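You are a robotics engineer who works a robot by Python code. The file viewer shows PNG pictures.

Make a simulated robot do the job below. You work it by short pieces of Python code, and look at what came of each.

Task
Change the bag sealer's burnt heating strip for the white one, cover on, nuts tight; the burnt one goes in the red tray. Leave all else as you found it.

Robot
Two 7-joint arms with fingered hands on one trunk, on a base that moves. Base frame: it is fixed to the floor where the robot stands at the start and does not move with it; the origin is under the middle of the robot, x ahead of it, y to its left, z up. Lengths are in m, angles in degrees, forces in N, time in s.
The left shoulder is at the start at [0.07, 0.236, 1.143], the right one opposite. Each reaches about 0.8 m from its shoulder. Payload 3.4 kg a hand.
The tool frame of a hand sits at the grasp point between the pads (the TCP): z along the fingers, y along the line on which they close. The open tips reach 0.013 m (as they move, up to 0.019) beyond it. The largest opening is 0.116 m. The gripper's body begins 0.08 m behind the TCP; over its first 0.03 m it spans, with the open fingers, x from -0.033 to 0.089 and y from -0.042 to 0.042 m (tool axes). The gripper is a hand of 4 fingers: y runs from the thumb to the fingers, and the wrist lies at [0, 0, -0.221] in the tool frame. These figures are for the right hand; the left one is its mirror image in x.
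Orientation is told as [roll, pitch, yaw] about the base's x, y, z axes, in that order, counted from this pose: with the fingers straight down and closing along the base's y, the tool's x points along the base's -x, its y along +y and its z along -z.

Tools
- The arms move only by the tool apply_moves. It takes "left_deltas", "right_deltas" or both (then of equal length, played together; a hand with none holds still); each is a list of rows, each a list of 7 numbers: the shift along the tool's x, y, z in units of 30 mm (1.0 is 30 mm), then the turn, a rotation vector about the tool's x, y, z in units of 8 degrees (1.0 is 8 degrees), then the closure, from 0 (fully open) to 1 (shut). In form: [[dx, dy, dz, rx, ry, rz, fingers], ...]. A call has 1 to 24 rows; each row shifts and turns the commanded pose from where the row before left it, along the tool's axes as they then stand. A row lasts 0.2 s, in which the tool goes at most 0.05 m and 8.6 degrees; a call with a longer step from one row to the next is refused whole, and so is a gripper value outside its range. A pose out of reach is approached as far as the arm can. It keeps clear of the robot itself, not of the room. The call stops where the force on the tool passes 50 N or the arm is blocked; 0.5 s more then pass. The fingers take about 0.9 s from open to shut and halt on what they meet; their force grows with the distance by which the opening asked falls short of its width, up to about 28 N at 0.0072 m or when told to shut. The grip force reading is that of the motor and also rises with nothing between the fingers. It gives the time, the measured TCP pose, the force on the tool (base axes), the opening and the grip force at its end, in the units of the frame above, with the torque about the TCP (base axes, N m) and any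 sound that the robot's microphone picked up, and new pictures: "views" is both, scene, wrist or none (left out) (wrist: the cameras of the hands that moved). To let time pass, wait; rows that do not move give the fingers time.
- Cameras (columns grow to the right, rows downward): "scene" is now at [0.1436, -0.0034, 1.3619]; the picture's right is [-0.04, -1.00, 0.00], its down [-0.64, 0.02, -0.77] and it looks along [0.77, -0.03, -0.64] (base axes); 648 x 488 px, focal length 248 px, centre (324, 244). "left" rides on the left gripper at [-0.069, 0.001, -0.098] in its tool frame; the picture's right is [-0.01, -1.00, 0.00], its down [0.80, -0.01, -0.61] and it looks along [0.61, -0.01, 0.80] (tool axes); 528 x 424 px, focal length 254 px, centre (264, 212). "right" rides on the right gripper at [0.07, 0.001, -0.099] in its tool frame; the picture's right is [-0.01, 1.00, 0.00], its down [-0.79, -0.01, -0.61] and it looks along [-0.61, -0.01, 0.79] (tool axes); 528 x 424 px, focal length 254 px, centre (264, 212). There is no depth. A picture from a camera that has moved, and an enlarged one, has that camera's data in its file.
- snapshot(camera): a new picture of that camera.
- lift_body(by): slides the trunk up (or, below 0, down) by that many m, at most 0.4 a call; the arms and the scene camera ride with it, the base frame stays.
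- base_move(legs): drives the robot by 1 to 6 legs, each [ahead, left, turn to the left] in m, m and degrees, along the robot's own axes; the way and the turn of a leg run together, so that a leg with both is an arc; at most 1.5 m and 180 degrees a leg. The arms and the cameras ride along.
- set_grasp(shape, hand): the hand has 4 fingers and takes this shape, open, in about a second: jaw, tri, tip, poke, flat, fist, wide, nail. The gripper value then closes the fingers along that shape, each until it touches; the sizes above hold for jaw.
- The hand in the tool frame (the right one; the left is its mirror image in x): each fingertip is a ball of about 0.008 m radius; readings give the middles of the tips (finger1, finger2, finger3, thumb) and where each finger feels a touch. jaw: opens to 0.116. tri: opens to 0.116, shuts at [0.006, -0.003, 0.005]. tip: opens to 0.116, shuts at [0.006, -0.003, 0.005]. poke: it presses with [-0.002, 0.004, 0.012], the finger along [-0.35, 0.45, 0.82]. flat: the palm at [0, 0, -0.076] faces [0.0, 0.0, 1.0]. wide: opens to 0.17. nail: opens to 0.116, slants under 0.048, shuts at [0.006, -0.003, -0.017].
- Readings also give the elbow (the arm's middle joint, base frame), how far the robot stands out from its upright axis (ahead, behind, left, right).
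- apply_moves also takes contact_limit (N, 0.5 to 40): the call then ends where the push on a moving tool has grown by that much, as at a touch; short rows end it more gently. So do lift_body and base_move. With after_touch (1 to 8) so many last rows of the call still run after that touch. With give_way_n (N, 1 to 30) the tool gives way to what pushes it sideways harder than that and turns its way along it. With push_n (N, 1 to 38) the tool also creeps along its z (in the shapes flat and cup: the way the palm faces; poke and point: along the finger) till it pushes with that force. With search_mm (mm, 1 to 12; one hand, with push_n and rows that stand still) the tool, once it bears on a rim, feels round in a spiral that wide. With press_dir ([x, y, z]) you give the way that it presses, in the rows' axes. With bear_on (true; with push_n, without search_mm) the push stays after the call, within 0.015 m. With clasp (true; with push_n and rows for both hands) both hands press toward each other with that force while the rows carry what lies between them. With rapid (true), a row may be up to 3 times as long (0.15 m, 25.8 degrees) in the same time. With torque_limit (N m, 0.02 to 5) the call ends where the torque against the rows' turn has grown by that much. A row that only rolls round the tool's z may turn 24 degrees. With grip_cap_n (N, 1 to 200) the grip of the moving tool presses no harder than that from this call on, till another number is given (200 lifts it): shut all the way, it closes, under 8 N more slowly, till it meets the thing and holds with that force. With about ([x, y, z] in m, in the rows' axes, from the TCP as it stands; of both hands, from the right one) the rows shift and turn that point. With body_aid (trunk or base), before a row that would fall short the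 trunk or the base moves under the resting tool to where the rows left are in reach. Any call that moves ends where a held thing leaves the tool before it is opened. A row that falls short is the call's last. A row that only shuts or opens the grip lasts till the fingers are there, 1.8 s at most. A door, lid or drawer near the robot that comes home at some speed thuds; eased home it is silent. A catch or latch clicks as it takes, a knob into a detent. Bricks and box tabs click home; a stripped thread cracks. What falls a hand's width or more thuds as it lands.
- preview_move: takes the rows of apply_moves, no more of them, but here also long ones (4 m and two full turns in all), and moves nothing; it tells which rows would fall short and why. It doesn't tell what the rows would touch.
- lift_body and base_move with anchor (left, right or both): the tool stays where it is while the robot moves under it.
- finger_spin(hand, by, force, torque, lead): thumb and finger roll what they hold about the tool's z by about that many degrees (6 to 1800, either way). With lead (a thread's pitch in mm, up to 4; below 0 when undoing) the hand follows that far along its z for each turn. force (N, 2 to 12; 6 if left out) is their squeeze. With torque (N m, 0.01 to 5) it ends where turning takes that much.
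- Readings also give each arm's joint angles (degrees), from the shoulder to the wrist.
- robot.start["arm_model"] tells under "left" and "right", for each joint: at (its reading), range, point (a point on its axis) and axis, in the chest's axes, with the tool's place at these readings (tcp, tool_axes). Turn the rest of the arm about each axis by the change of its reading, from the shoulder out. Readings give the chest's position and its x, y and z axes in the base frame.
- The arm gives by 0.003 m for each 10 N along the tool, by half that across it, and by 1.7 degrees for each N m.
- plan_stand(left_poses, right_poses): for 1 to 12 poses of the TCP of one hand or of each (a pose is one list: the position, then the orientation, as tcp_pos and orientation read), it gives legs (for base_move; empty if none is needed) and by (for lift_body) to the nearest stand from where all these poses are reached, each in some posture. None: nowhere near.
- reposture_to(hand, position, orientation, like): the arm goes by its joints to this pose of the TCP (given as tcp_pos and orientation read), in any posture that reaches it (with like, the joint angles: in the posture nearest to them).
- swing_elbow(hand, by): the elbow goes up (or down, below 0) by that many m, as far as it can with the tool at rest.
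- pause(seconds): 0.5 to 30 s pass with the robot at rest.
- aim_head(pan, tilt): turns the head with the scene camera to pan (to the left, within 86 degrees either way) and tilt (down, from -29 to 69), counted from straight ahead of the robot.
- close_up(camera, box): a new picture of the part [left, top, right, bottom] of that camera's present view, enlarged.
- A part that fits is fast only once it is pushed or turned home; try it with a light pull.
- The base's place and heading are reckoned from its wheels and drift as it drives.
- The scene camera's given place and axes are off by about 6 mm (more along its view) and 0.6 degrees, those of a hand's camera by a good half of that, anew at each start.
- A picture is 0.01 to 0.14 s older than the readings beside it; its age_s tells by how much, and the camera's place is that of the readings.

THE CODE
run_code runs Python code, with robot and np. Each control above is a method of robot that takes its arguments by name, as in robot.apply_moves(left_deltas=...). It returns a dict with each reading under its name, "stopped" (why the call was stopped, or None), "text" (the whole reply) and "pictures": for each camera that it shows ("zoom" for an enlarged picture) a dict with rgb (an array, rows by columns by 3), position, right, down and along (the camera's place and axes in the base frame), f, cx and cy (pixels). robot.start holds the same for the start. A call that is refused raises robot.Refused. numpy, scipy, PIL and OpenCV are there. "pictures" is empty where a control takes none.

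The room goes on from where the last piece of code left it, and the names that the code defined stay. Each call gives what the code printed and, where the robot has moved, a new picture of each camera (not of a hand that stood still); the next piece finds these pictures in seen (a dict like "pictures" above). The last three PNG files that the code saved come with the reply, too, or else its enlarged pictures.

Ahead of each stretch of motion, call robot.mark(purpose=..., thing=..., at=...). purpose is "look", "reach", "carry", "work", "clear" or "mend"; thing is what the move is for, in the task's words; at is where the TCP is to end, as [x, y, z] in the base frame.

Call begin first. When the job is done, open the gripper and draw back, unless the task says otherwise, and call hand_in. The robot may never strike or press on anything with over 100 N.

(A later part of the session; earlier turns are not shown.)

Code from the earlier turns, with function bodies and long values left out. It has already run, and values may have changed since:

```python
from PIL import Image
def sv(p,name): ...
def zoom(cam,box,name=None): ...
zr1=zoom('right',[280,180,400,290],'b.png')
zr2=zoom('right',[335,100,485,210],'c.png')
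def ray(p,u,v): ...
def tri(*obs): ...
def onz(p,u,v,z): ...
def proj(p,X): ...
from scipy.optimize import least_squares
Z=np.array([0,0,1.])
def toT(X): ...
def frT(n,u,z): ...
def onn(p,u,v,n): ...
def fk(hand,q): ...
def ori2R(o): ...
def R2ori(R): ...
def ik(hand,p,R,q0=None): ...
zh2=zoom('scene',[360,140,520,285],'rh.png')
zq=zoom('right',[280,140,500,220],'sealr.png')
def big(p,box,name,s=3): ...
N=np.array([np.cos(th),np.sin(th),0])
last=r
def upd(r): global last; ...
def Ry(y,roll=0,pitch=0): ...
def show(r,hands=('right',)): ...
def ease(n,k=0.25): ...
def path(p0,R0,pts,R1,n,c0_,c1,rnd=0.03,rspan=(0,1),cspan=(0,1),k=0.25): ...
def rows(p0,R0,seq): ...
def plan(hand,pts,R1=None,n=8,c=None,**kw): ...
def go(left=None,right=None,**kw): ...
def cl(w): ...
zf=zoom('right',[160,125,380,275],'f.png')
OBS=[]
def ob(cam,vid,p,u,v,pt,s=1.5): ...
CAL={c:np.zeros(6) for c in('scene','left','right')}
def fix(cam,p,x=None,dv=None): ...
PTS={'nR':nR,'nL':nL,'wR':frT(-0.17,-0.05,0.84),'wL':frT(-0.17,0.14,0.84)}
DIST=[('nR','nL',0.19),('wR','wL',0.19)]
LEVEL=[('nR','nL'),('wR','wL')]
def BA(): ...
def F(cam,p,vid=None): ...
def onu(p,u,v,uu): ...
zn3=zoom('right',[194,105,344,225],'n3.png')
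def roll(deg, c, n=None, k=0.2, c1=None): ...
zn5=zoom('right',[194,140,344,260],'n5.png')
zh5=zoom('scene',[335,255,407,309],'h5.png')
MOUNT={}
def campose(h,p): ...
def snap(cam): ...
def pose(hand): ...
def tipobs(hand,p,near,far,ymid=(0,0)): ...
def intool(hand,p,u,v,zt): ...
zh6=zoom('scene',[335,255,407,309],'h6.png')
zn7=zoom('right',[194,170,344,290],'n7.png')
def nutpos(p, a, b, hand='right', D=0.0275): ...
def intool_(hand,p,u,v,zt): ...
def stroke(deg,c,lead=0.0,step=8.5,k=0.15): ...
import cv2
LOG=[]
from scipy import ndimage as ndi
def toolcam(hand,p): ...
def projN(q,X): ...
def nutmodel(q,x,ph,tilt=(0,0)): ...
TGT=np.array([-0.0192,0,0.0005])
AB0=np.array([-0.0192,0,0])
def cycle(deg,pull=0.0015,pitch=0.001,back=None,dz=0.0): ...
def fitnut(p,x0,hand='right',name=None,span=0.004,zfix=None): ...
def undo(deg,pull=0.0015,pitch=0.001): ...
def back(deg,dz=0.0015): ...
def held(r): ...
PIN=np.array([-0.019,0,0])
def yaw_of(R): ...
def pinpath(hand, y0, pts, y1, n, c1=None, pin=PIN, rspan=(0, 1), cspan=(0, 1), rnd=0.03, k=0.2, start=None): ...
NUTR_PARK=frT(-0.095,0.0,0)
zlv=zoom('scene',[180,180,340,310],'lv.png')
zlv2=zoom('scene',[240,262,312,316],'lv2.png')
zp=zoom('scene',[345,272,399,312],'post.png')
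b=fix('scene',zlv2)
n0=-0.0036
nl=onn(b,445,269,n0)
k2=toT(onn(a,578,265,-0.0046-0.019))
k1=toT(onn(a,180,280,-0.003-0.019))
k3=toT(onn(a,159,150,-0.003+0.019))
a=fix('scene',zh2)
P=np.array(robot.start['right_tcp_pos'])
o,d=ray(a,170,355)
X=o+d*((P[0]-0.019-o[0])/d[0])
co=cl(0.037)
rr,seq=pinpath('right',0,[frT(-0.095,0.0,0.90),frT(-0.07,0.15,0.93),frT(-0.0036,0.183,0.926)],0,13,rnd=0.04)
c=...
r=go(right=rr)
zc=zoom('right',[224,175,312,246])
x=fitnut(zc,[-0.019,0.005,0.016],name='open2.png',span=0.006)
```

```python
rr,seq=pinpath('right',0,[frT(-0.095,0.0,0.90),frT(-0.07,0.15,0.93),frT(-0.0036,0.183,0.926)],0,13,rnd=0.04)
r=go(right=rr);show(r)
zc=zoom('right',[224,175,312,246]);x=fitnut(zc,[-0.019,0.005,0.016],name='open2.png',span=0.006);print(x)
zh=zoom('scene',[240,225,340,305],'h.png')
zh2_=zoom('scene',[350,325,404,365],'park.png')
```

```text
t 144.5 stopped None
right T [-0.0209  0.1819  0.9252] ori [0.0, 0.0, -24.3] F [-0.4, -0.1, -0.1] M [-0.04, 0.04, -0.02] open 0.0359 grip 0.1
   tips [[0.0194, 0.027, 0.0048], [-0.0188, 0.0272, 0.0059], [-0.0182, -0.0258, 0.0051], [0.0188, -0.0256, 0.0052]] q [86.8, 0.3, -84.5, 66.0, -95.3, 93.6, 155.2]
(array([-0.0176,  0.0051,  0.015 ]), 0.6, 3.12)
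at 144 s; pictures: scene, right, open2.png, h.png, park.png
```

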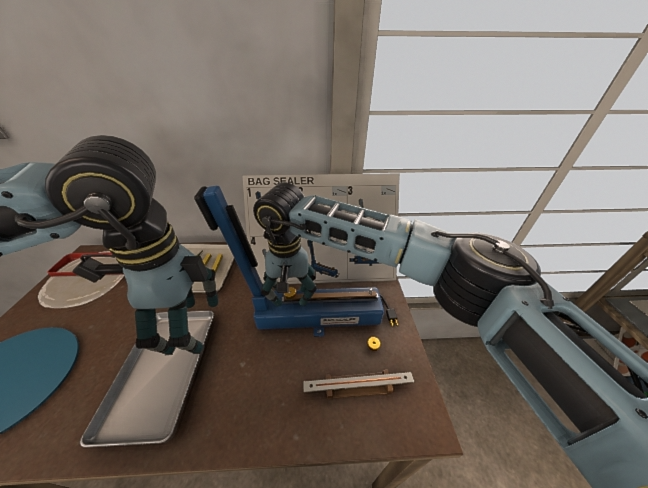

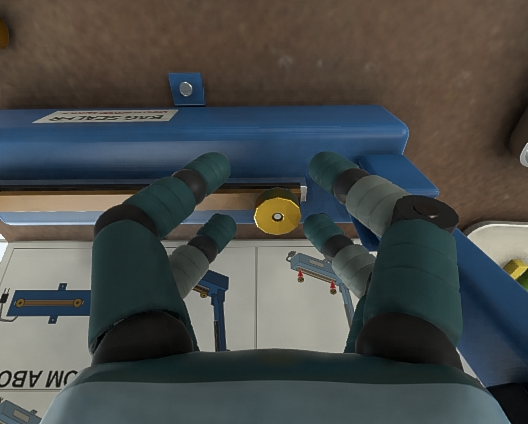

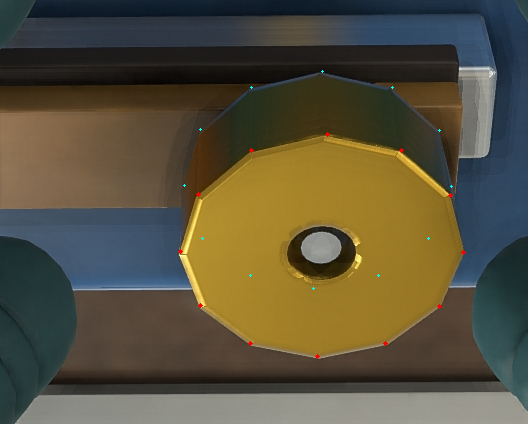

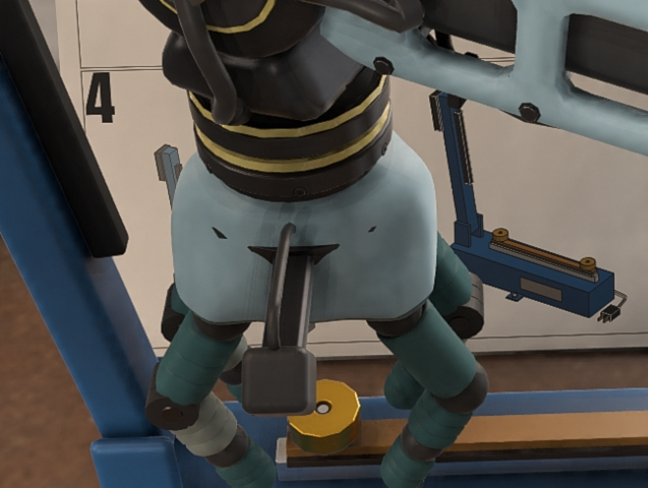

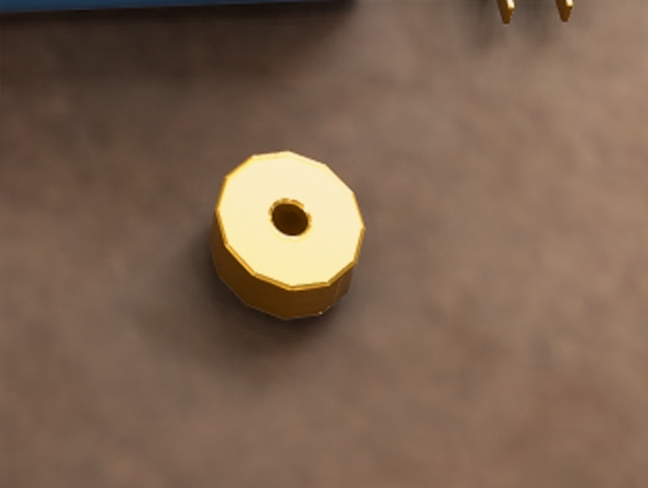

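```python
d=x[0]-TGT
robot.mark(purpose="reach",thing="left nut",at=frT(-0.0228,0.188,0.911).round(3).tolist())
rr=[[d[0]*a/0.03,d[1]*a/0.03,d[2]*b/0.03,0,0,0,cl(0.036)] for a,b in((0.3,0.3),(0.35,0.45),(0.35,0.25))]
r=go(right=rr,contact_limit=5);show(r)
zo=zoom('right',[224,195,312,266]);x=fitnut(zo,TGT,name='open.png');print(x);ZL0=zo
d=x[0]-TGT
def axtorque(r,pin=PIN):
    R=ori2R(r['right_orientation']);F_=np.array(r.get('right_mean force',r['right_wrist_force']));M=np.array(r['right_wrist_torque'])
    return round(float((M-np.cross(R@pin,F_))[2]),3)
if not r['stopped'] and np.abs(d).max()<0.003:
    r=go(right=[[*map(float,d/0.03),0,0,0,cl(0.036)],[0]*6+[1.0]],grip_cap_n=20);show(r);print(axtorque(r))
    robot.mark(purpose="work",thing="left nut",at=frT(0.0156,0.188,0.912).round(3).tolist())
    tot=0
    for a in (5,7,12):
        r=go(right=stroke(a,1.0)+[[0]*6+[1.0]]*2,about=AB0.tolist());tot+=a
        zc=zoom('right',[224,195,312,266]);xc=fitnut(zc,TGT,name='shut.png')
        print(tot,r['stopped'],r['right_mean force'],r['right_wrist_torque'],axtorque(r),xc,r['right_fingertips'][1:3])
```

```text
t 145.6 stopped None
right T [-0.0242  0.1871  0.9103] ori [0.1, 0.0, -24.2] F [0.3, 0.6, -0.2] M [-0.05, 0.0, 0.04] open 0.0353 grip 0.0
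   tips [[0.0186, 0.0259, 0.0048], [-0.0196, 0.0254, 0.0045], [-0.0182, -0.0258, 0.0051], [0.0188, -0.0256, 0.0052]] q [85.5, -0.2, -85.5, 65.9, -96.1, 92.2, 155.7]
(array([-0.0199,  0.0007, -0.    ]), 30.0, 3.14)
t 150.9 stopped None
right T [-0.0241  0.1879  0.9104] ori [0.0, 0.1, -24.2] F [-2.6, 1.4, -1.0] M [-0.03, 0.04, 0.03] open 0.0073 grip 19.6
   tips [[0.0185, 0.0066, 0.0023], [-0.0195, 0.0171, 0.0047], [-0.019, -0.0206, 0.0039], [0.0189, -0.0037, 0.0032]] q [85.5, -0.8, -85.5, 65.1, -96.1, 92.1, 155.4]
   right_touch [None, [-0.0203, 0.0125, 0.0047], [-0.0197, -0.0154, 0.0051], None]
0.026
5 None [-4.81, 1.54, 0.97] [-0.06, 0.04, -0.08] -0.077 (array([-0.0202, -0.0012, -0.0003]), 0.4, 3.04) [[-0.0195, 0.0171, 0.0047], [-0.019, -0.0206, 0.0039]]
12 None [-6.78, 0.77, -0.28] [-0.06, 0.01, -0.06] -0.047 (array([-0.0204, -0.0013,  0.0002]), 29.2, 3.04) [[-0.0195, 0.0171, 0.0047], [-0.019, -0.0206, 0.0039]]
24 None [-6.11, -1.68, 0.05] [-0.04, 0.06, -0.08] -0.047 (array([-0.0206, -0.0014,  0.0002]), 29.1, 3.03) [[-0.0195, 0.0171, 0.0047], [-0.019, -0.0206, 0.0039]]
at 159 s; pictures: scene, right, open.png, shut.png
```

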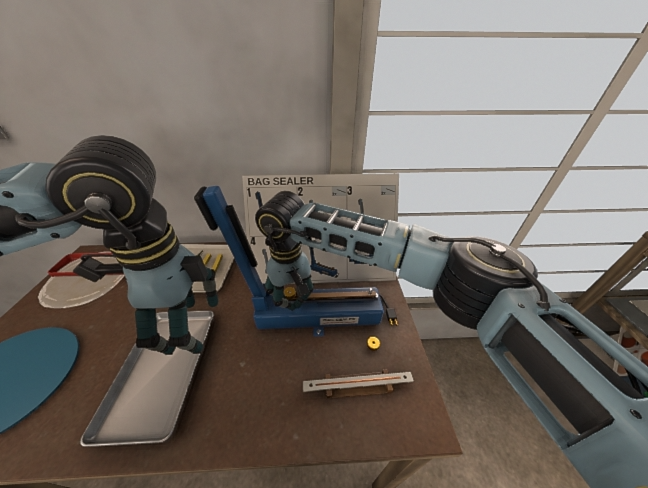

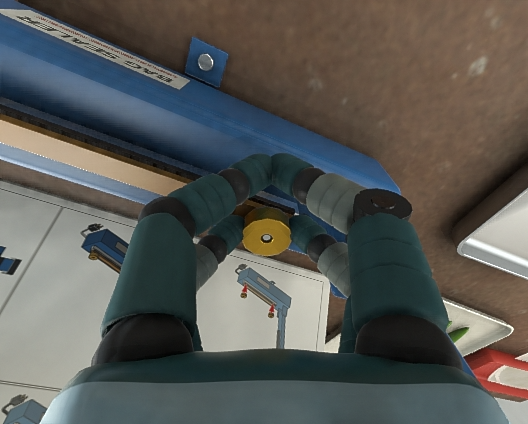

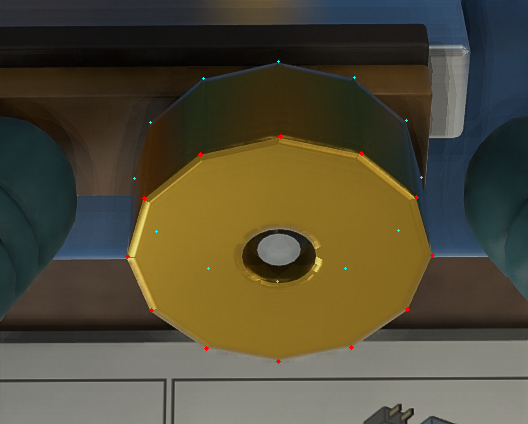

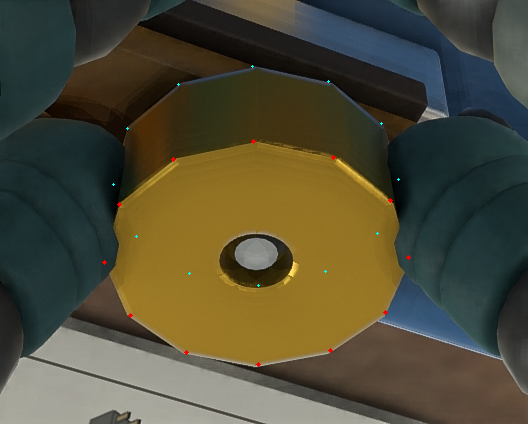

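```python
AB0=np.array([-0.0196,0,0]);TGT=np.array([-0.0192,0,0.0005])
def snd(r): return [l for l in r['text'].split('\n') if 'sound' in l or 'hear' in l or 'micro' in l]
def undo(deg,pull=0.0,pitch=0.001,co=cl(0.036)):
    zo=zoom('right',[224,195,312,266]);x,ph,sc=fitnut(zo,TGT,name='open.png');d=x-TGT
    if sc<2.8 or np.abs(d).max()>0.0038: print('fit?',x,sc);return None
    rr=[[*map(float,d/0.03),0,0,0,co],[0]*6+[1.0]]+stroke(deg,1.0,lead=pitch+pull*360/deg,step=22)+[[0]*6+[1.0]]*2
    r=go(right=rr,about=AB0.tolist(),rapid=True)
    zc=zoom('right',[224,195,312,266]);xc=fitnut(zc,TGT,name='shut.png')
    LOG.append((zo,zc,r));P,R=campose('right',zo)
    print(r['time'],r['stopped'],'open',x,ph,'top',toT(P+R@x),'shut',xc[0],xc[1],'F',r.get('right_mean force'),axtorque(r),'yaw',round(yaw_of(ori2R(r['right_orientation']))),snd(r))
    return r
def back(deg,dz=0.0,co=cl(0.036)):
    return go(right=[[0]*6+[co]]+stroke(-deg,co,lead=dz*360/deg,step=24),about=AB0.tolist(),rapid=True)
rr=stroke(158,1.0,lead=0.001,step=18);rr[0][0]+=0.0007/0.03
r=go(right=rr+[[0]*6+[1.0]]*2,about=AB0.tolist(),rapid=True);show(r)
zh=zoom('scene',[230,195,350,315],'h.png')
```

```text
t 164.2 stopped None
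right T [0.0183 0.1876 0.912 ] ori [0.2, 0.0, 157.8] F [3.8, -6.1, 0.6] M [-0.05, 0.0, 0.04] open 0.0072 grip 20.0
   tips [[0.0185, 0.0066, 0.0023], [-0.0195, 0.0171, 0.0047], [-0.0186, -0.0196, 0.004], [0.0189, -0.0037, 0.0032]] q [88.2, -7.4, -88.6, 48.0, -92.7, 89.9, -36.8]
   left_mean force [0.09, 0.27, 0.01]
   right_mean force [4.21, -5.48, -0.43]
   right_touch [None, [-0.0198, 0.012, 0.0042], [-0.0204, -0.0137, 0.0039], None]
at 165 s; pictures: scene, right, h.png
```

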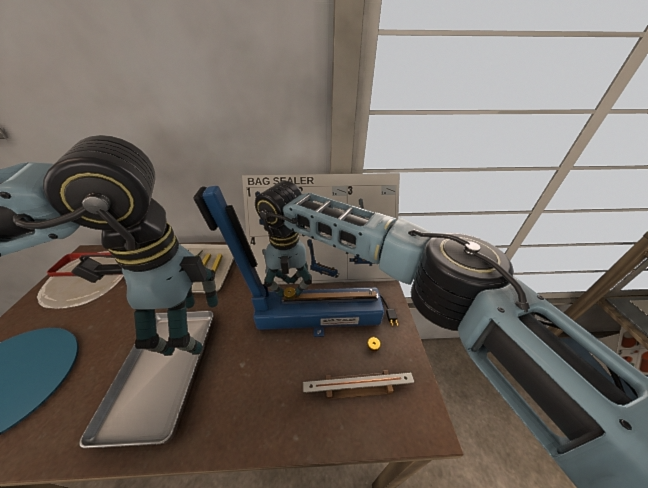

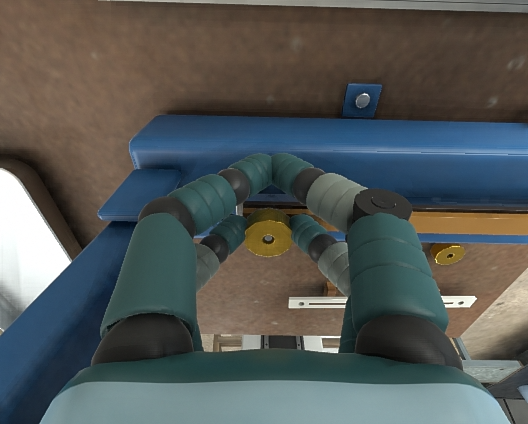

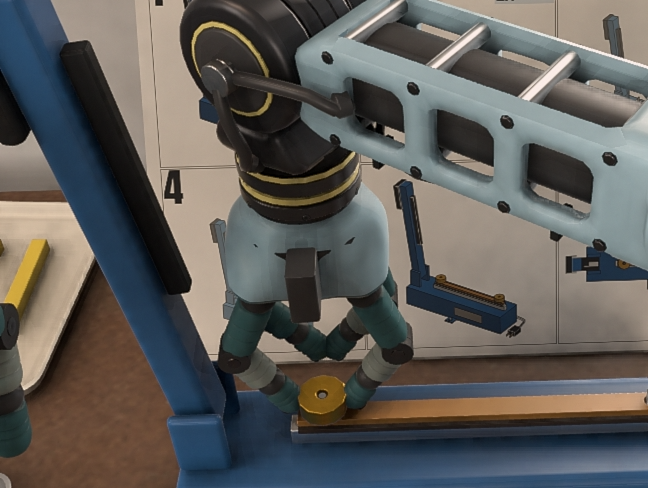

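```python
totL=182
for i in range(4):
    r=back(185)
    if r['stopped']: show(r);break
    r=undo(185)
    if r is None or r['stopped']: break
    totL+=185
    if np.linalg.norm(r['right_mean force'])>10: break
print(totL)
```

```text
179.0 None open [-0.019  -0.0013 -0.001 ] 26.0 top [-0.0039  0.1885  0.9108] shut [-0.0209 -0.0002 -0.0001] 28.4 F [3.56, -2.43, -5.63] -0.047 yaw 182 []
191.2 None open [-0.0205  0.0006  0.001 ] 23.1 top [-0.0035  0.188   0.9115] shut [-0.0186  0.001   0.0001] 17.2 F [-5.95, -2.05, -6.75] -0.069 yaw 182 []
203.2 None open [-0.0186 -0.001   0.0007] 11.7 top [-0.0054  0.1882  0.9123] shut [-0.0189  0.0003  0.    ] 11.7 F [3.35, 0.98, -2.92] -0.019 yaw 182 []
216.6 None open [-0.0192  0.0004  0.    ] 6.8 top [-0.004   0.188   0.9127] shut [-0.0185 -0.      0.0003] 9.4 F [2.3, 1.04, -6.33] -0.095 yaw 182 []
922
at 217 s; pictures: scene, right, open.png, shut.png
```

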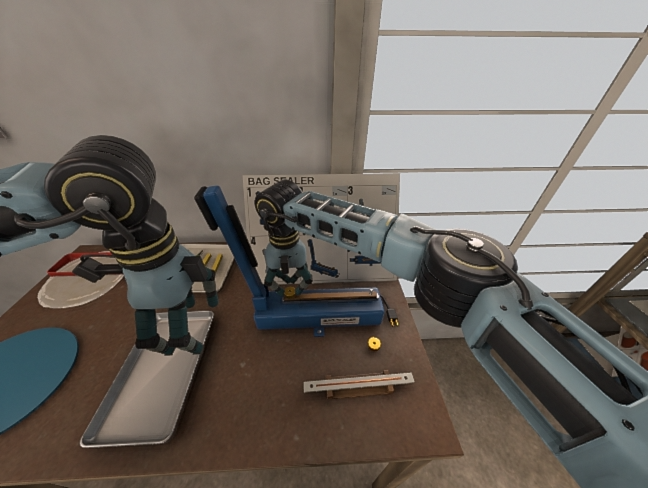

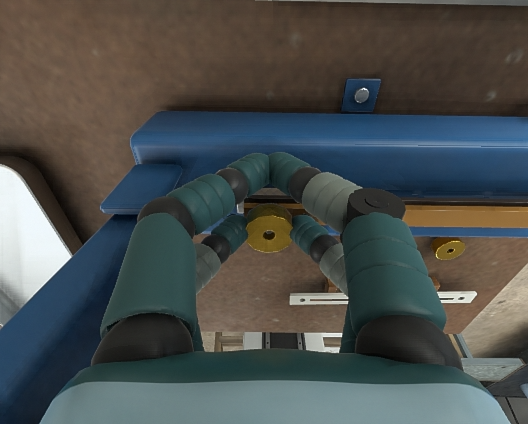

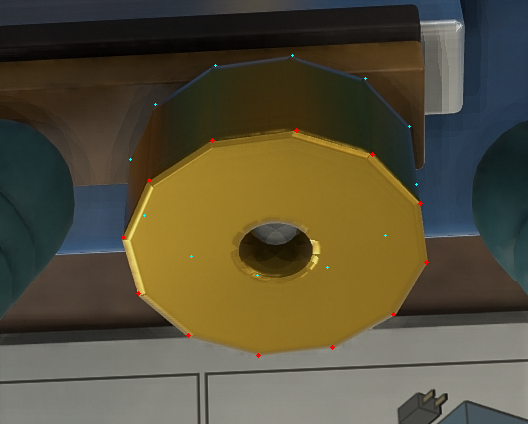

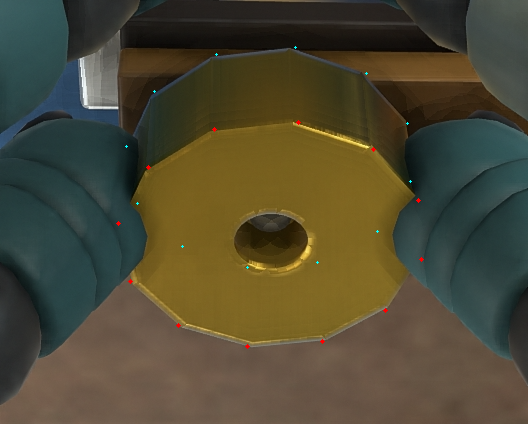

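```python
for i in range(4):
    r=back(185,dz=0.0005 if i else 0)
    if r['stopped']: show(r);break
    r=undo(185,pull=0.0005)
    if r is None or r['stopped']: break
    totL+=185
    if np.linalg.norm(r['right_mean force'])>11 or r['right_mean force'][2]>-2.2: break
print(totL)
```

```text
228.0 None open [-0.0191 -0.0006  0.0012] 2.3 top [-0.0037  0.1882  0.9133] shut [-0.0189 -0.0002  0.0008] 6.9 F [1.62, -1.46, -0.34] -0.004 yaw 182 []
1107
at 228 s; pictures: scene, open.png, shut.png
```

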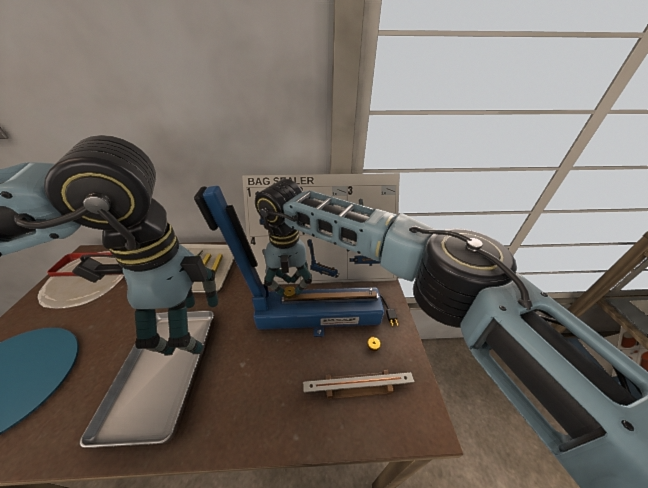

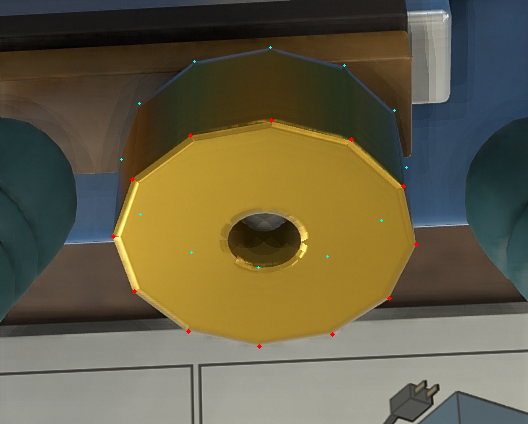

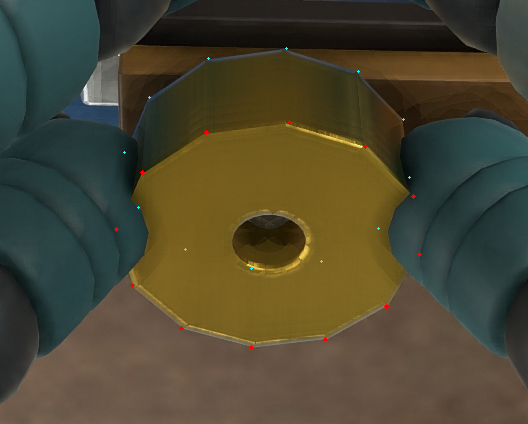

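```python
r=go(right=[[0,0,-0.002/0.03,0,0,0,1.0]]*7+[[0]*6+[1.0]]*2,contact_limit=5);show(r)
zc=zoom('right',[224,195,312,266]);print(fitnut(zc,TGT,name='shut.png'))
```

```text
t 229.2 stopped stopped in row 3 (right hand): the force on the tool changed by as much as was asked; the commanded pose now lies on the row's line, as far along as the tool got
right T [0.0158 0.1871 0.9146] ori [-0.1, 0.0, 157.7] F [0.2, -1.6, -2.6] M [-0.02, -0.02, 0.01] open 0.0043 grip 20.2
   tips [[0.0184, 0.0075, 0.0044], [-0.0192, 0.0177, 0.0036], [-0.019, -0.0181, 0.0032], [0.0191, -0.0036, 0.004]] q [89.7, -6.9, -90.7, 48.8, -89.9, 89.1, -36.4]
   right_touch [None, [-0.0198, 0.0134, 0.004], [-0.0184, -0.0121, 0.0044], None]
(array([-0.019 , -0.    ,  0.0011]), 6.7, 2.87)
at 229 s; pictures: scene, shut.png
```

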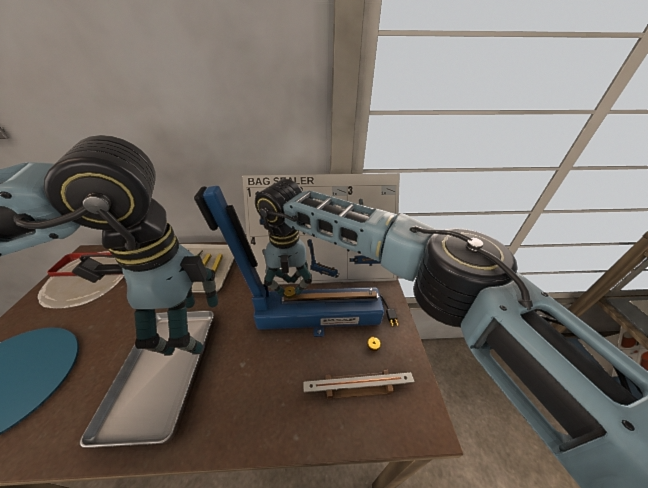

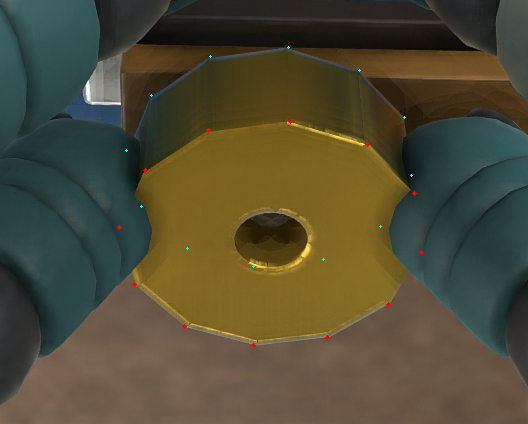

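```python
for i in range(2):
    r=back(185,dz=0.0005)
    if r['stopped']: show(r);break
    r=undo(185,pull=0.0008)
    if r is None or r['stopped']: break
    totL+=185
print(totL)
if r is not None and not r['stopped'] and r['right_mean force'][2]>-3:
    robot.mark(purpose="carry",thing="left nut",at=(np.array(last['right_tcp_pos'])+Z*0.012).round(3).tolist())
    r=go(right=[[0,0,-0.002/0.03,0,0,0,1.0]]*6+[[0]*6+[1.0]]*2,contact_limit=5);show(r)
    zc=zoom('right',[224,195,312,266]);print(fitnut(zc,TGT,name='shut2.png'))
```

```text
240.3 None open [-0.0188  0.0002  0.0015] 1.1 top [-0.0035  0.1881  0.9125] shut [-0.0194  0.0003  0.0005] 4.7 F [1.0, -1.18, -3.95] -0.044 yaw 182 []
252.3 None open [-0.0187 -0.0002  0.0011] 0.0 top [-0.0042  0.1876  0.9149] shut [-0.0193  0.0003 -0.0001] 3.5 F [0.05, -0.02, -0.37] 0.02 yaw 182 []
1477
t 254.9 stopped None
right T [0.016  0.1866 0.9291] ori [-0.1, -0.3, 157.7] F [0.0, -0.4, -0.3] M [-0.01, 0.01, -0.01] open 0.0061 grip 20.1
   tips [[0.0192, 0.0059, 0.0036], [-0.0187, 0.0178, 0.0037], [-0.0189, -0.0181, 0.0052], [0.0195, -0.0038, 0.0034]] q [91.1, -7.0, -90.2, 48.4, -88.7, 90.4, -36.7]
   left_mean force [-0.12, 0.14, -0.04]
   right_mean force [-0.34, -0.25, 0.07]
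   right_touch [None, [-0.0192, 0.0128, 0.0039], [-0.0181, -0.0125, 0.004], None]
(array([-0.0192,  0.0004, -0.0002]), 4.0, 2.86)
at 256 s; pictures: scene, right, open.png, shut.png, shut2.png
```

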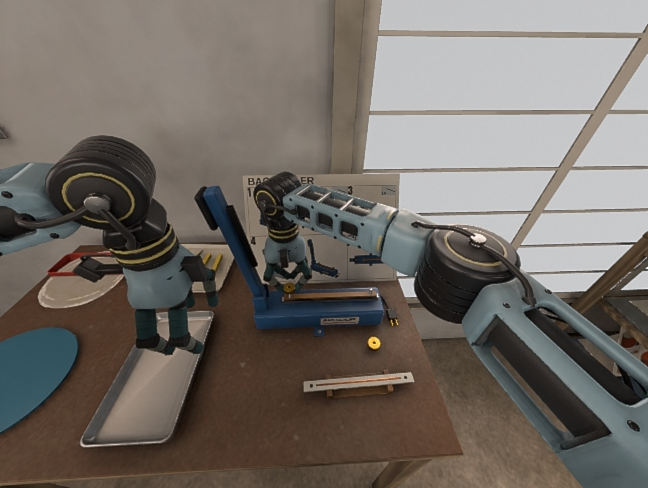

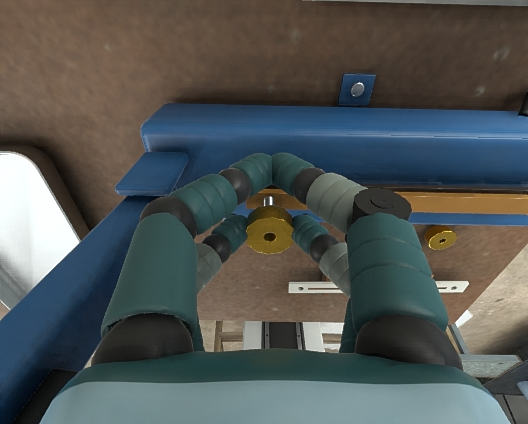

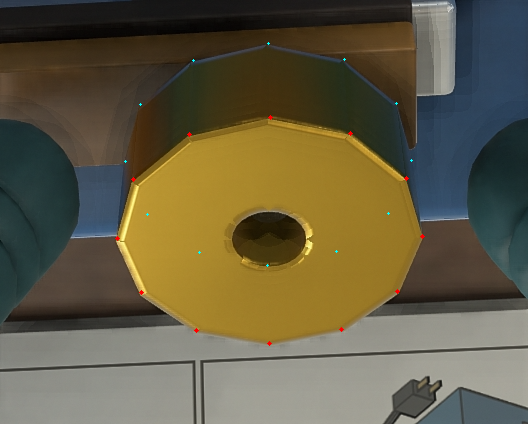

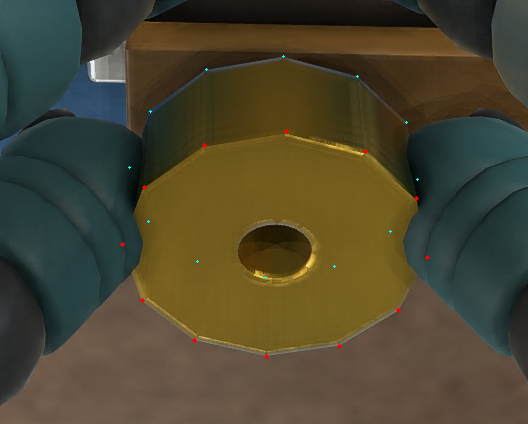

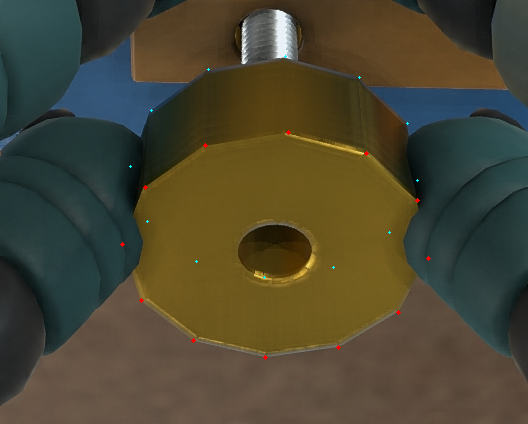

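```python
REF_L=zc
NUTL_PARK=frT(-0.095,0.085,0)
rr,seq=pinpath('right',182,[frT(-0.004,0.182,0.937),frT(-0.01,0.13,0.945),NUTL_PARK+Z*0.945,NUTL_PARK+Z*0.843],0,18,rspan=(0.1,0.7),rnd=0.035)
for p,R,c in seq: print(toT(p+R@PIN),round(yaw_of(R)),end='; ')
print(np.abs(np.array(rr)).max(0))
robot.mark(purpose="carry",thing="left nut",at=(NUTL_PARK-N*0.019+Z*0.835).round(3).tolist())
r=go(right=rr,rapid=True);show(r)
if not r['stopped']:
    r=go(right=[[0,0,0.0015/0.03,0,0,0,1.0]]*10,contact_limit=2.5);show(r)
    print(toT(pose('right')[0]))
    zc=zoom('right',[224,195,312,266]);print(fitnut(zc,TGT,name='shut.png'))
zcv=zoom('scene',[272,262,392,332],'cover.png')
```

```text
[-0.0038  0.1869  0.9305] 182; [-0.0043  0.1812  0.9345] 182; [-0.0054  0.1703  0.9383] 182; [-0.0072  0.1543  0.9413] 166; [-0.0123  0.1386  0.9434] 145; [-0.023   0.1258  0.9446] 124; [-0.0366  0.1161  0.945 ] 103; [-0.0514  0.1081  0.945 ] 82; [-0.0662  0.1002  0.9449] 61; [-0.0806  0.0926  0.9413] 40; [-0.0912  0.087   0.9301] 19; [-0.0948  0.0851  0.9139] 0; [-0.095   0.085   0.8971] 0; [-0.095   0.085   0.8803] 0; [-0.095  0.085  0.864] 0; [-0.095   0.085   0.8523] 0; [-0.095   0.085   0.8453] 0; [-0.095  0.085  0.843] 0; [0.41445478 0.78524386 0.5600809  0.00273293 0.00272209 2.62354175
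 1.        ]
t 262.2 stopped None
right T [-0.113   0.0809  0.8431] ori [-0.2, 0.0, -24.0] F [-0.8, 0.7, -1.1] M [0.01, 0.04, 0.03] open 0.0061 grip 20.3
   tips [[0.0192, 0.0059, 0.0036], [-0.0187, 0.0178, 0.0037], [-0.0187, -0.0185, 0.0038], [0.0195, -0.0038, 0.0034]] q [85.4, 26.9, -99.0, 106.2, -97.4, 80.6, 170.0]
   right_touch [None, [-0.0188, 0.013, 0.0038], [-0.0174, -0.013, 0.0048], None]
t 264.7 stopped stopped in row 9 (right hand): the force on the tool changed by as much as was asked; the commanded pose now lies on the row's line, as far along as the tool got
right T [-0.1149  0.083   0.8351] ori [-0.2, -0.1, -24.0] F [0.1, 1.1, -0.5] M [0.05, 0.04, 0.0] open 0.0061 grip 19.2
   tips [[0.0192, 0.0059, 0.0036], [-0.0187, 0.0178, 0.0037], [-0.0187, -0.0185, 0.0038], [0.0195, -0.0038, 0.0034]] q [84.5, 26.7, -99.6, 106.0, -98.5, 79.8, 170.2]
   right_touch [None, [-0.0188, 0.0132, 0.0038], [-0.0182, -0.0129, 0.0038], None]
[-0.1133  0.082   0.8335]
(array([-0.0191,  0.0004, -0.0005]), 5.3, 2.98)
at 268 s; pictures: scene, right, shut.png, cover.png
```

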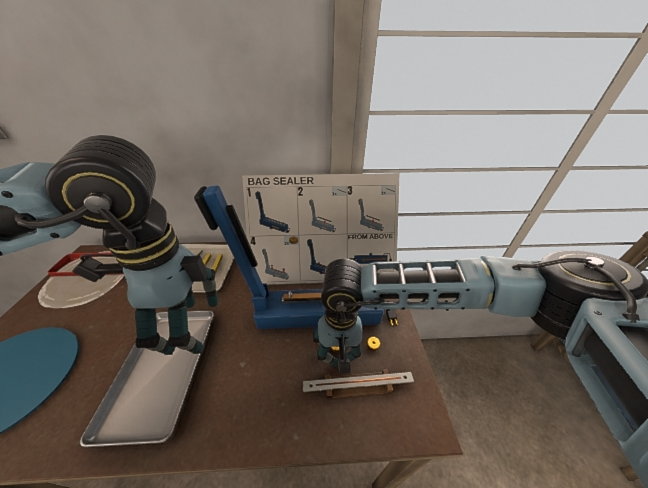

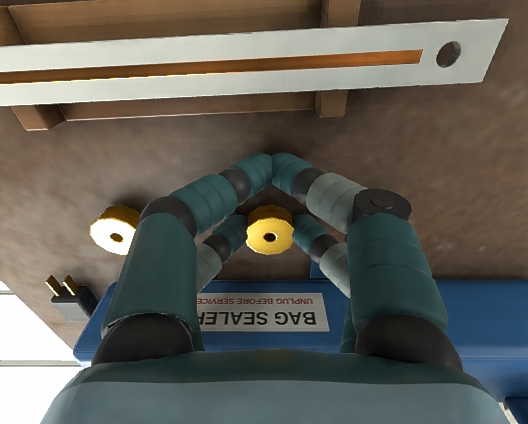

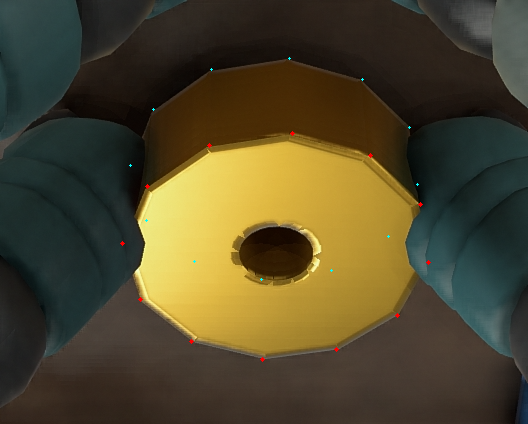

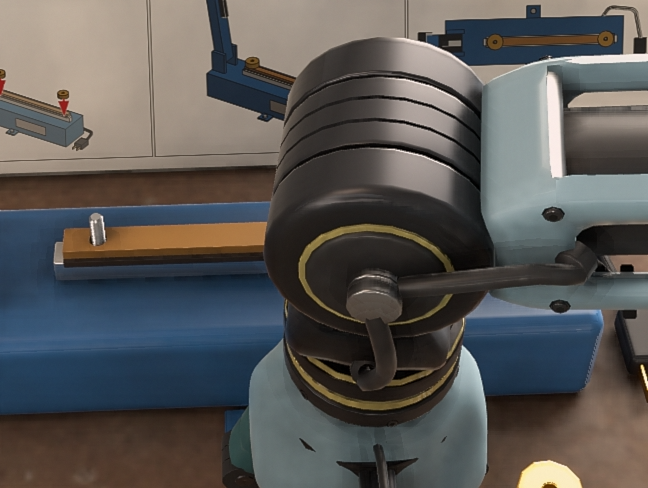

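```python
def capedge(p,cen,rad,side,a0=-25,a1=75):
    im=np.asarray(p['rgb']).astype(float);im=np.stack([ndi.gaussian_filter(im[...,c],0.8) for c in range(3)],-1)
    S=im.sum(-1)+1e-6;ch=im/S[...,None];out=[]
    for a in np.radians(np.linspace(a0,a1,14)):
        dv=np.array([-side*np.cos(a),-np.sin(a)]);t=np.arange(0.6*rad,1.45*rad,0.25)
        P_=np.array(cen)+t[:,None]*dv
        v=np.stack([ndi.map_coordinates(ch[...,c],[P_[:,1],P_[:,0]],order=1,mode='nearest') for c in range(3)],-1)
        g=np.linalg.norm(ndi.gaussian_filter1d(v,3,axis=0,order=1),axis=1);out.append(P_[np.argmax(g)])
    return np.array(out)
CAPS=[]
def addcap(p,cen,rad,side,tip): CAPS.append((p,capedge(p,cen,rad,side),np.array(tip)))
addcap(zq,(315,190),48,1,[0.0192,0.066,0.005]);addcap(zq,(258,330),38,1,[-0.0192,0.066,0.005])
addcap(zr2,(268,265),70,1,[0.0192,0.066,0.005]);addcap(zr1,(445,187),58,1,[-0.0192,0.066,0.005])
for p,y,L_ in [(zf,0.0339,[((432,131),37,1,1),((404,274),30,1,-1),((121,276),30,-1,-1),((92,135),37,-1,1)]),
              (zn5,0.0233,[((428,92),51,1,1),((405,305),43,1,-1),((130,306),43,-1,-1),((99,95),51,-1,1)]),
              (zn3,0.0269,[((460,218),53,1,1),((72,221),53,-1,1)]),
              (zn7,0.0287,[((438,199),43,1,-1),((93,200),43,-1,-1)])]:
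    for cen,rad,side,ln in L_: addcap(p,cen,rad,side,[ln*0.019,side*y,0.0047])
def res(v):
    e=[]
    for p,pts,tip in CAPS:
        q=toolcam('right',p);q['position']=q['position']+v[:3]
        for u,w in pts:
            o,d=ray(q,u,w);e.append((np.linalg.norm(np.cross(tip-o,d))-v[3])*1000)
    return np.array(e)
s=least_squares(res,[0,0,0,0.007],x_scale=0.001,loss='soft_l1',f_scale=0.2);print((s.x*1000).round(2),res(s.x).reshape(len(CAPS),-1).mean(1).round(2),np.abs(res(s.x)).mean())
W=Image.new('RGB',(528*2,424))
for k,p in enumerate((zq,zn5)):
    o=np.ascontiguousarray(np.asarray(p['rgb']).astype('uint8'))
    for pp,pts,tip in CAPS:
        if pp is p:
            for P_ in pts: cv2.circle(o,tuple(int(round(v)) for v in P_),1,(255,0,0),-1)
    W.paste(Image.fromarray(o),(528*k,0))
W.save('caps.png')
```

```text
[ 1.38  0.05 -3.63  7.8 ] [-0.03  0.24 -0.01  0.04 -0.03  0.17  0.68 -0.5   0.4  -0.08  0.47  0.06
 -0.05 -0.05  0.29  0.13] 0.32270902228254467
at 268 s; pictures: caps.png
```

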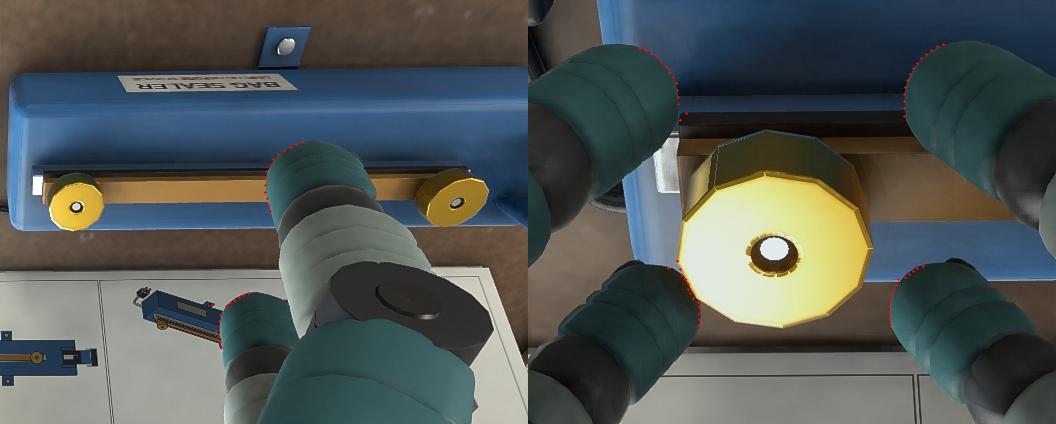

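```python
Ar=MOUNT['right'][1]
PRI={'right':CAL['right'][:3]+Ar.T@np.array([0.0006,0,-0.0033])}
zlf=zoom('left',[140,135,380,275],'lf.png')
L0=robot.start['pictures']['left']
big(L0,(70,140,450,270),'l0.png',2)
print(last['left_fingertips'])
```

```text
[[-0.0187, 0.0381, 0.005], [0.0185, 0.0383, 0.0049], [0.0191, -0.0385, 0.0049], [-0.0182, -0.0374, 0.0055]]
at 270 s; pictures: lf.png, l0.png
```

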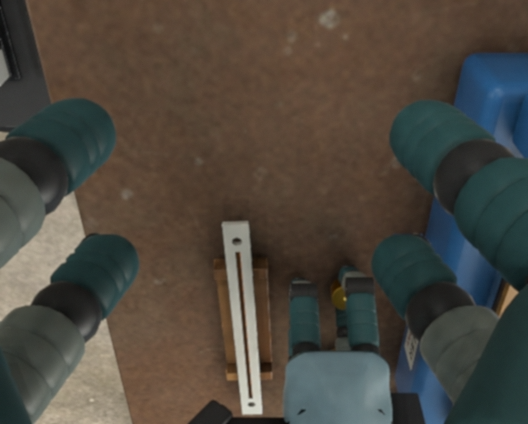

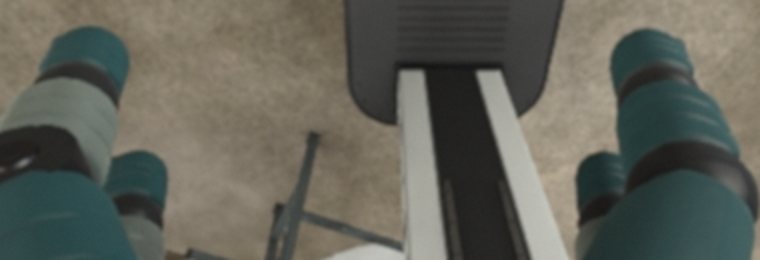

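```python
CR=CAPS;CAPS=[]
# left camera: picture right = tool -y ; near lane x=-0.019
for cen,rad,side,tip in [((80,133),35,-1,[-0.0187,0.0381,0.005]),((110,263),29,-1,[0.0185,0.0383,0.005]),((402,264),29,1,[0.0191,-0.0385,0.005]),((424,135),35,1,[-0.0182,-0.0374,0.0055])]: addcap(zlf,cen,rad,side,tip)
for cen,rad,side,tip in [((115,172),19,-1,[-0.019,0.0658,0.0046]),((139,229),14,-1,[0.0195,0.0662,0.005]),((372,230),14,1,[0.0191,-0.0662,0.0047]),((394,173),19,1,[-0.0187,-0.0663,0.0042])]: addcap(L0,cen,rad,side,tip)
def resL(v):
    e=[]
    for p,pts,tip in CAPS:
        q=toolcam('left',p);q['position']=q['position']+v[:3]
        for u,w in pts:
            o,d=ray(q,u,w);e.append((np.linalg.norm(np.cross(tip-o,d))-0.0078)*1000)
    return np.array(e)
s=least_squares(resL,[0,0,0],x_scale=0.001,loss='soft_l1',f_scale=0.2);print((s.x*1000).round(2),resL(s.x).reshape(len(CAPS),-1).mean(1).round(2),np.abs(resL(s.x)).mean())
PRI['left']=CAL['left'][:3]+MOUNT['left'][1].T@s.x
print(PRI)
def BA():
    cams=list(CAL);vids=sorted({o[1] for o in OBS if o[1]});names=list(PTS)
    def un(x):
        return {c:x[6*i:6*i+6] for i,c in enumerate(cams)},{v:x[18+6*i:24+6*i] for i,v in enumerate(vids)},{n:x[18+6*len(vids)+3*i:][:3] for i,n in enumerate(names)}
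    def f(x):
        C,Vv,Pp=un(x);e=[]
        for cam,vid,p,u,v,pt,s in OBS:
            X=Pp[pt] if isinstance(pt,str) else pt
            e+=list((proj(fix(cam,p,C[cam],Vv.get(vid)),X)-[u,v])/s)
        for c in cams:
            k=1 if c=='scene' else .6;e+=list(C[c]/(k*np.array([.004,.004,.008,.007,.007,.007])))
            if c in PRI: e+=list((C[c][:3]-PRI[c])/(0.0002 if c=='right' else 0.0005))
        for v in vids: e+=list(Vv[v]/np.array([.0007]*3+[.0015]*3))
        for a,b,d in DIST: e.append((np.linalg.norm(Pp[a]-Pp[b])-d)/0.001)
        for a,b in LEVEL: e.append((Pp[a][2]-Pp[b][2])/0.0003)
        return np.array(e)
    x0=np.r_[np.zeros(18+6*len(vids)),np.concatenate([PTS[n] for n in names])]
    s=least_squares(f,x0,x_scale=0.001);C,Vv,Pp=un(s.x);sd=un(np.sqrt(np.diag(np.linalg.inv(s.jac.T@s.jac))))
    for c in cams: CAL[c]=C[c].copy();print(c,(C[c][:3]*1000).round(1),np.degrees(C[c][3:]).round(2))
    for n in names: PTS[n]=Pp[n].copy();print(n,toT(Pp[n]),'+-',(sd[2][n]*1000).round(1))
    print('cost',round(2*s.cost,1),'n',len(s.fun)-len(s.x));return Vv
CAL_old={k:v.copy() for k,v in CAL.items()}
Vv=BA()
print(fitnut(zc,[-0.019,0,-0.003]))
```

```text
[-2.25 -2.58 -1.55] [ 0.14  0.31  0.73 -0.23 -0.21 -0.31 -0.31  0.28] 0.3343317555997917
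{'right': array([-0.00238783, -0.00092947, -0.00679741]), 'left': array([ 0.00449596, -0.00247723, -0.00877237])}
scene [ 0.1 -0.  -2.3] [0.   0.12 0.07]
left [ 4.2 -2.2 -8.8] [-0.13 -0.05  0.24]
right [-2.4 -0.9 -6.8] [-0.08 -0.27 -0.09]
nR [-0.0029 -0.0017  0.9126] +- [0.5 0.4 0.9]
nL [-0.0034  0.1882  0.9127] +- [0.8 0.7 1. ]
wR [-0.1717 -0.0485  0.8382] +- [0.8 0.7 1.1]
wL [-0.179   0.1411  0.8382] +- [0.7 0.7 1.2]
cost 23.7 n 36
(array([-0.0186,  0.0003, -0.0038]), 5.3, 2.98)
at 270 s; pictures: none, as the robot has not moved
```

```python
TGT=np.array([-0.0188,0,-0.0022])
robot.mark(purpose="clear",thing="left nut",at=(NUTL_PARK-N*0.019+Z*0.9).round(3).tolist())
r=go(right=[[0,0,0,0,0,0,cl(0.037)]]);show(r)
zc=zoom('right',[224,195,312,266]);PARK_L=(zc,fitnut(zc,TGT));print(PARK_L[1])
robot.mark(purpose="reach",thing="cover",at=frT(-0.003,0.065,0.925).round(3).tolist())
def to_cover():
    rr,seq=pinpath('right',0,[frT(-0.114,0.083,0.935),frT(-0.003,0.065,0.95),frT(-0.003,0.065,0.925)],90,16,c1=cl(0.03),pin=np.zeros(3),rspan=(0.2,0.88),cspan=(0.3,0.8),rnd=0.04)
    print(np.abs(np.array(rr)).max(0));return go(right=rr,rapid=True)
r=to_cover()
if r['stopped'] and 'left the tool' in r['stopped']: r=to_cover()
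show(r)
c1=zoom('right',[226,0,314,71],'c1.png');c2=zoom('right',[226,270,314,341],'c2.png');c3=zoom('right',[214,140,324,228],'c3.png')
```

```text
t 271.9 stopped None
right T [-0.1151  0.0824  0.8349] ori [-0.2, 0.0, -24.0] F [-1.3, -0.1, 1.7] M [0.08, 0.02, 0.01] open 0.0385 grip 0.0
   tips [[0.019, 0.0279, 0.0046], [-0.0188, 0.0263, 0.0035], [-0.0186, -0.0265, 0.0039], [0.0189, -0.0265, 0.0039]] q [84.5, 26.8, -99.6, 106.0, -98.5, 79.8, 170.1]
   left_mean force [-0.04, 0.08, 0.07]
   right_mean force [-0.08, 0.31, 0.44]
   right_touch [[0.0193, 0.03, 0.0139], None, None, None]
(array([-0.0187,  0.0005, -0.004 ]), 5.5, 3.12)
[0.3433553  0.54923136 0.55731199 0.00256136 0.00215762 1.28991717
 0.74137931]
t 275.5 stopped None
right T [-0.0022  0.0649  0.9247] ori [-0.1, -0.1, 65.8] F [0.5, 0.3, 0.0] M [0.0, -0.01, 0.02] open 0.0306 grip 0.1
   tips [[0.0188, 0.0228, 0.005], [-0.0189, 0.0229, 0.0047], [-0.0192, -0.0232, 0.0041], [0.0181, -0.023, 0.0054]] q [90.9, 21.6, -90.4, 81.1, -89.3, 89.8, 59.2]
at 276 s; pictures: scene, right, c1.png, c2.png, c3.png
```

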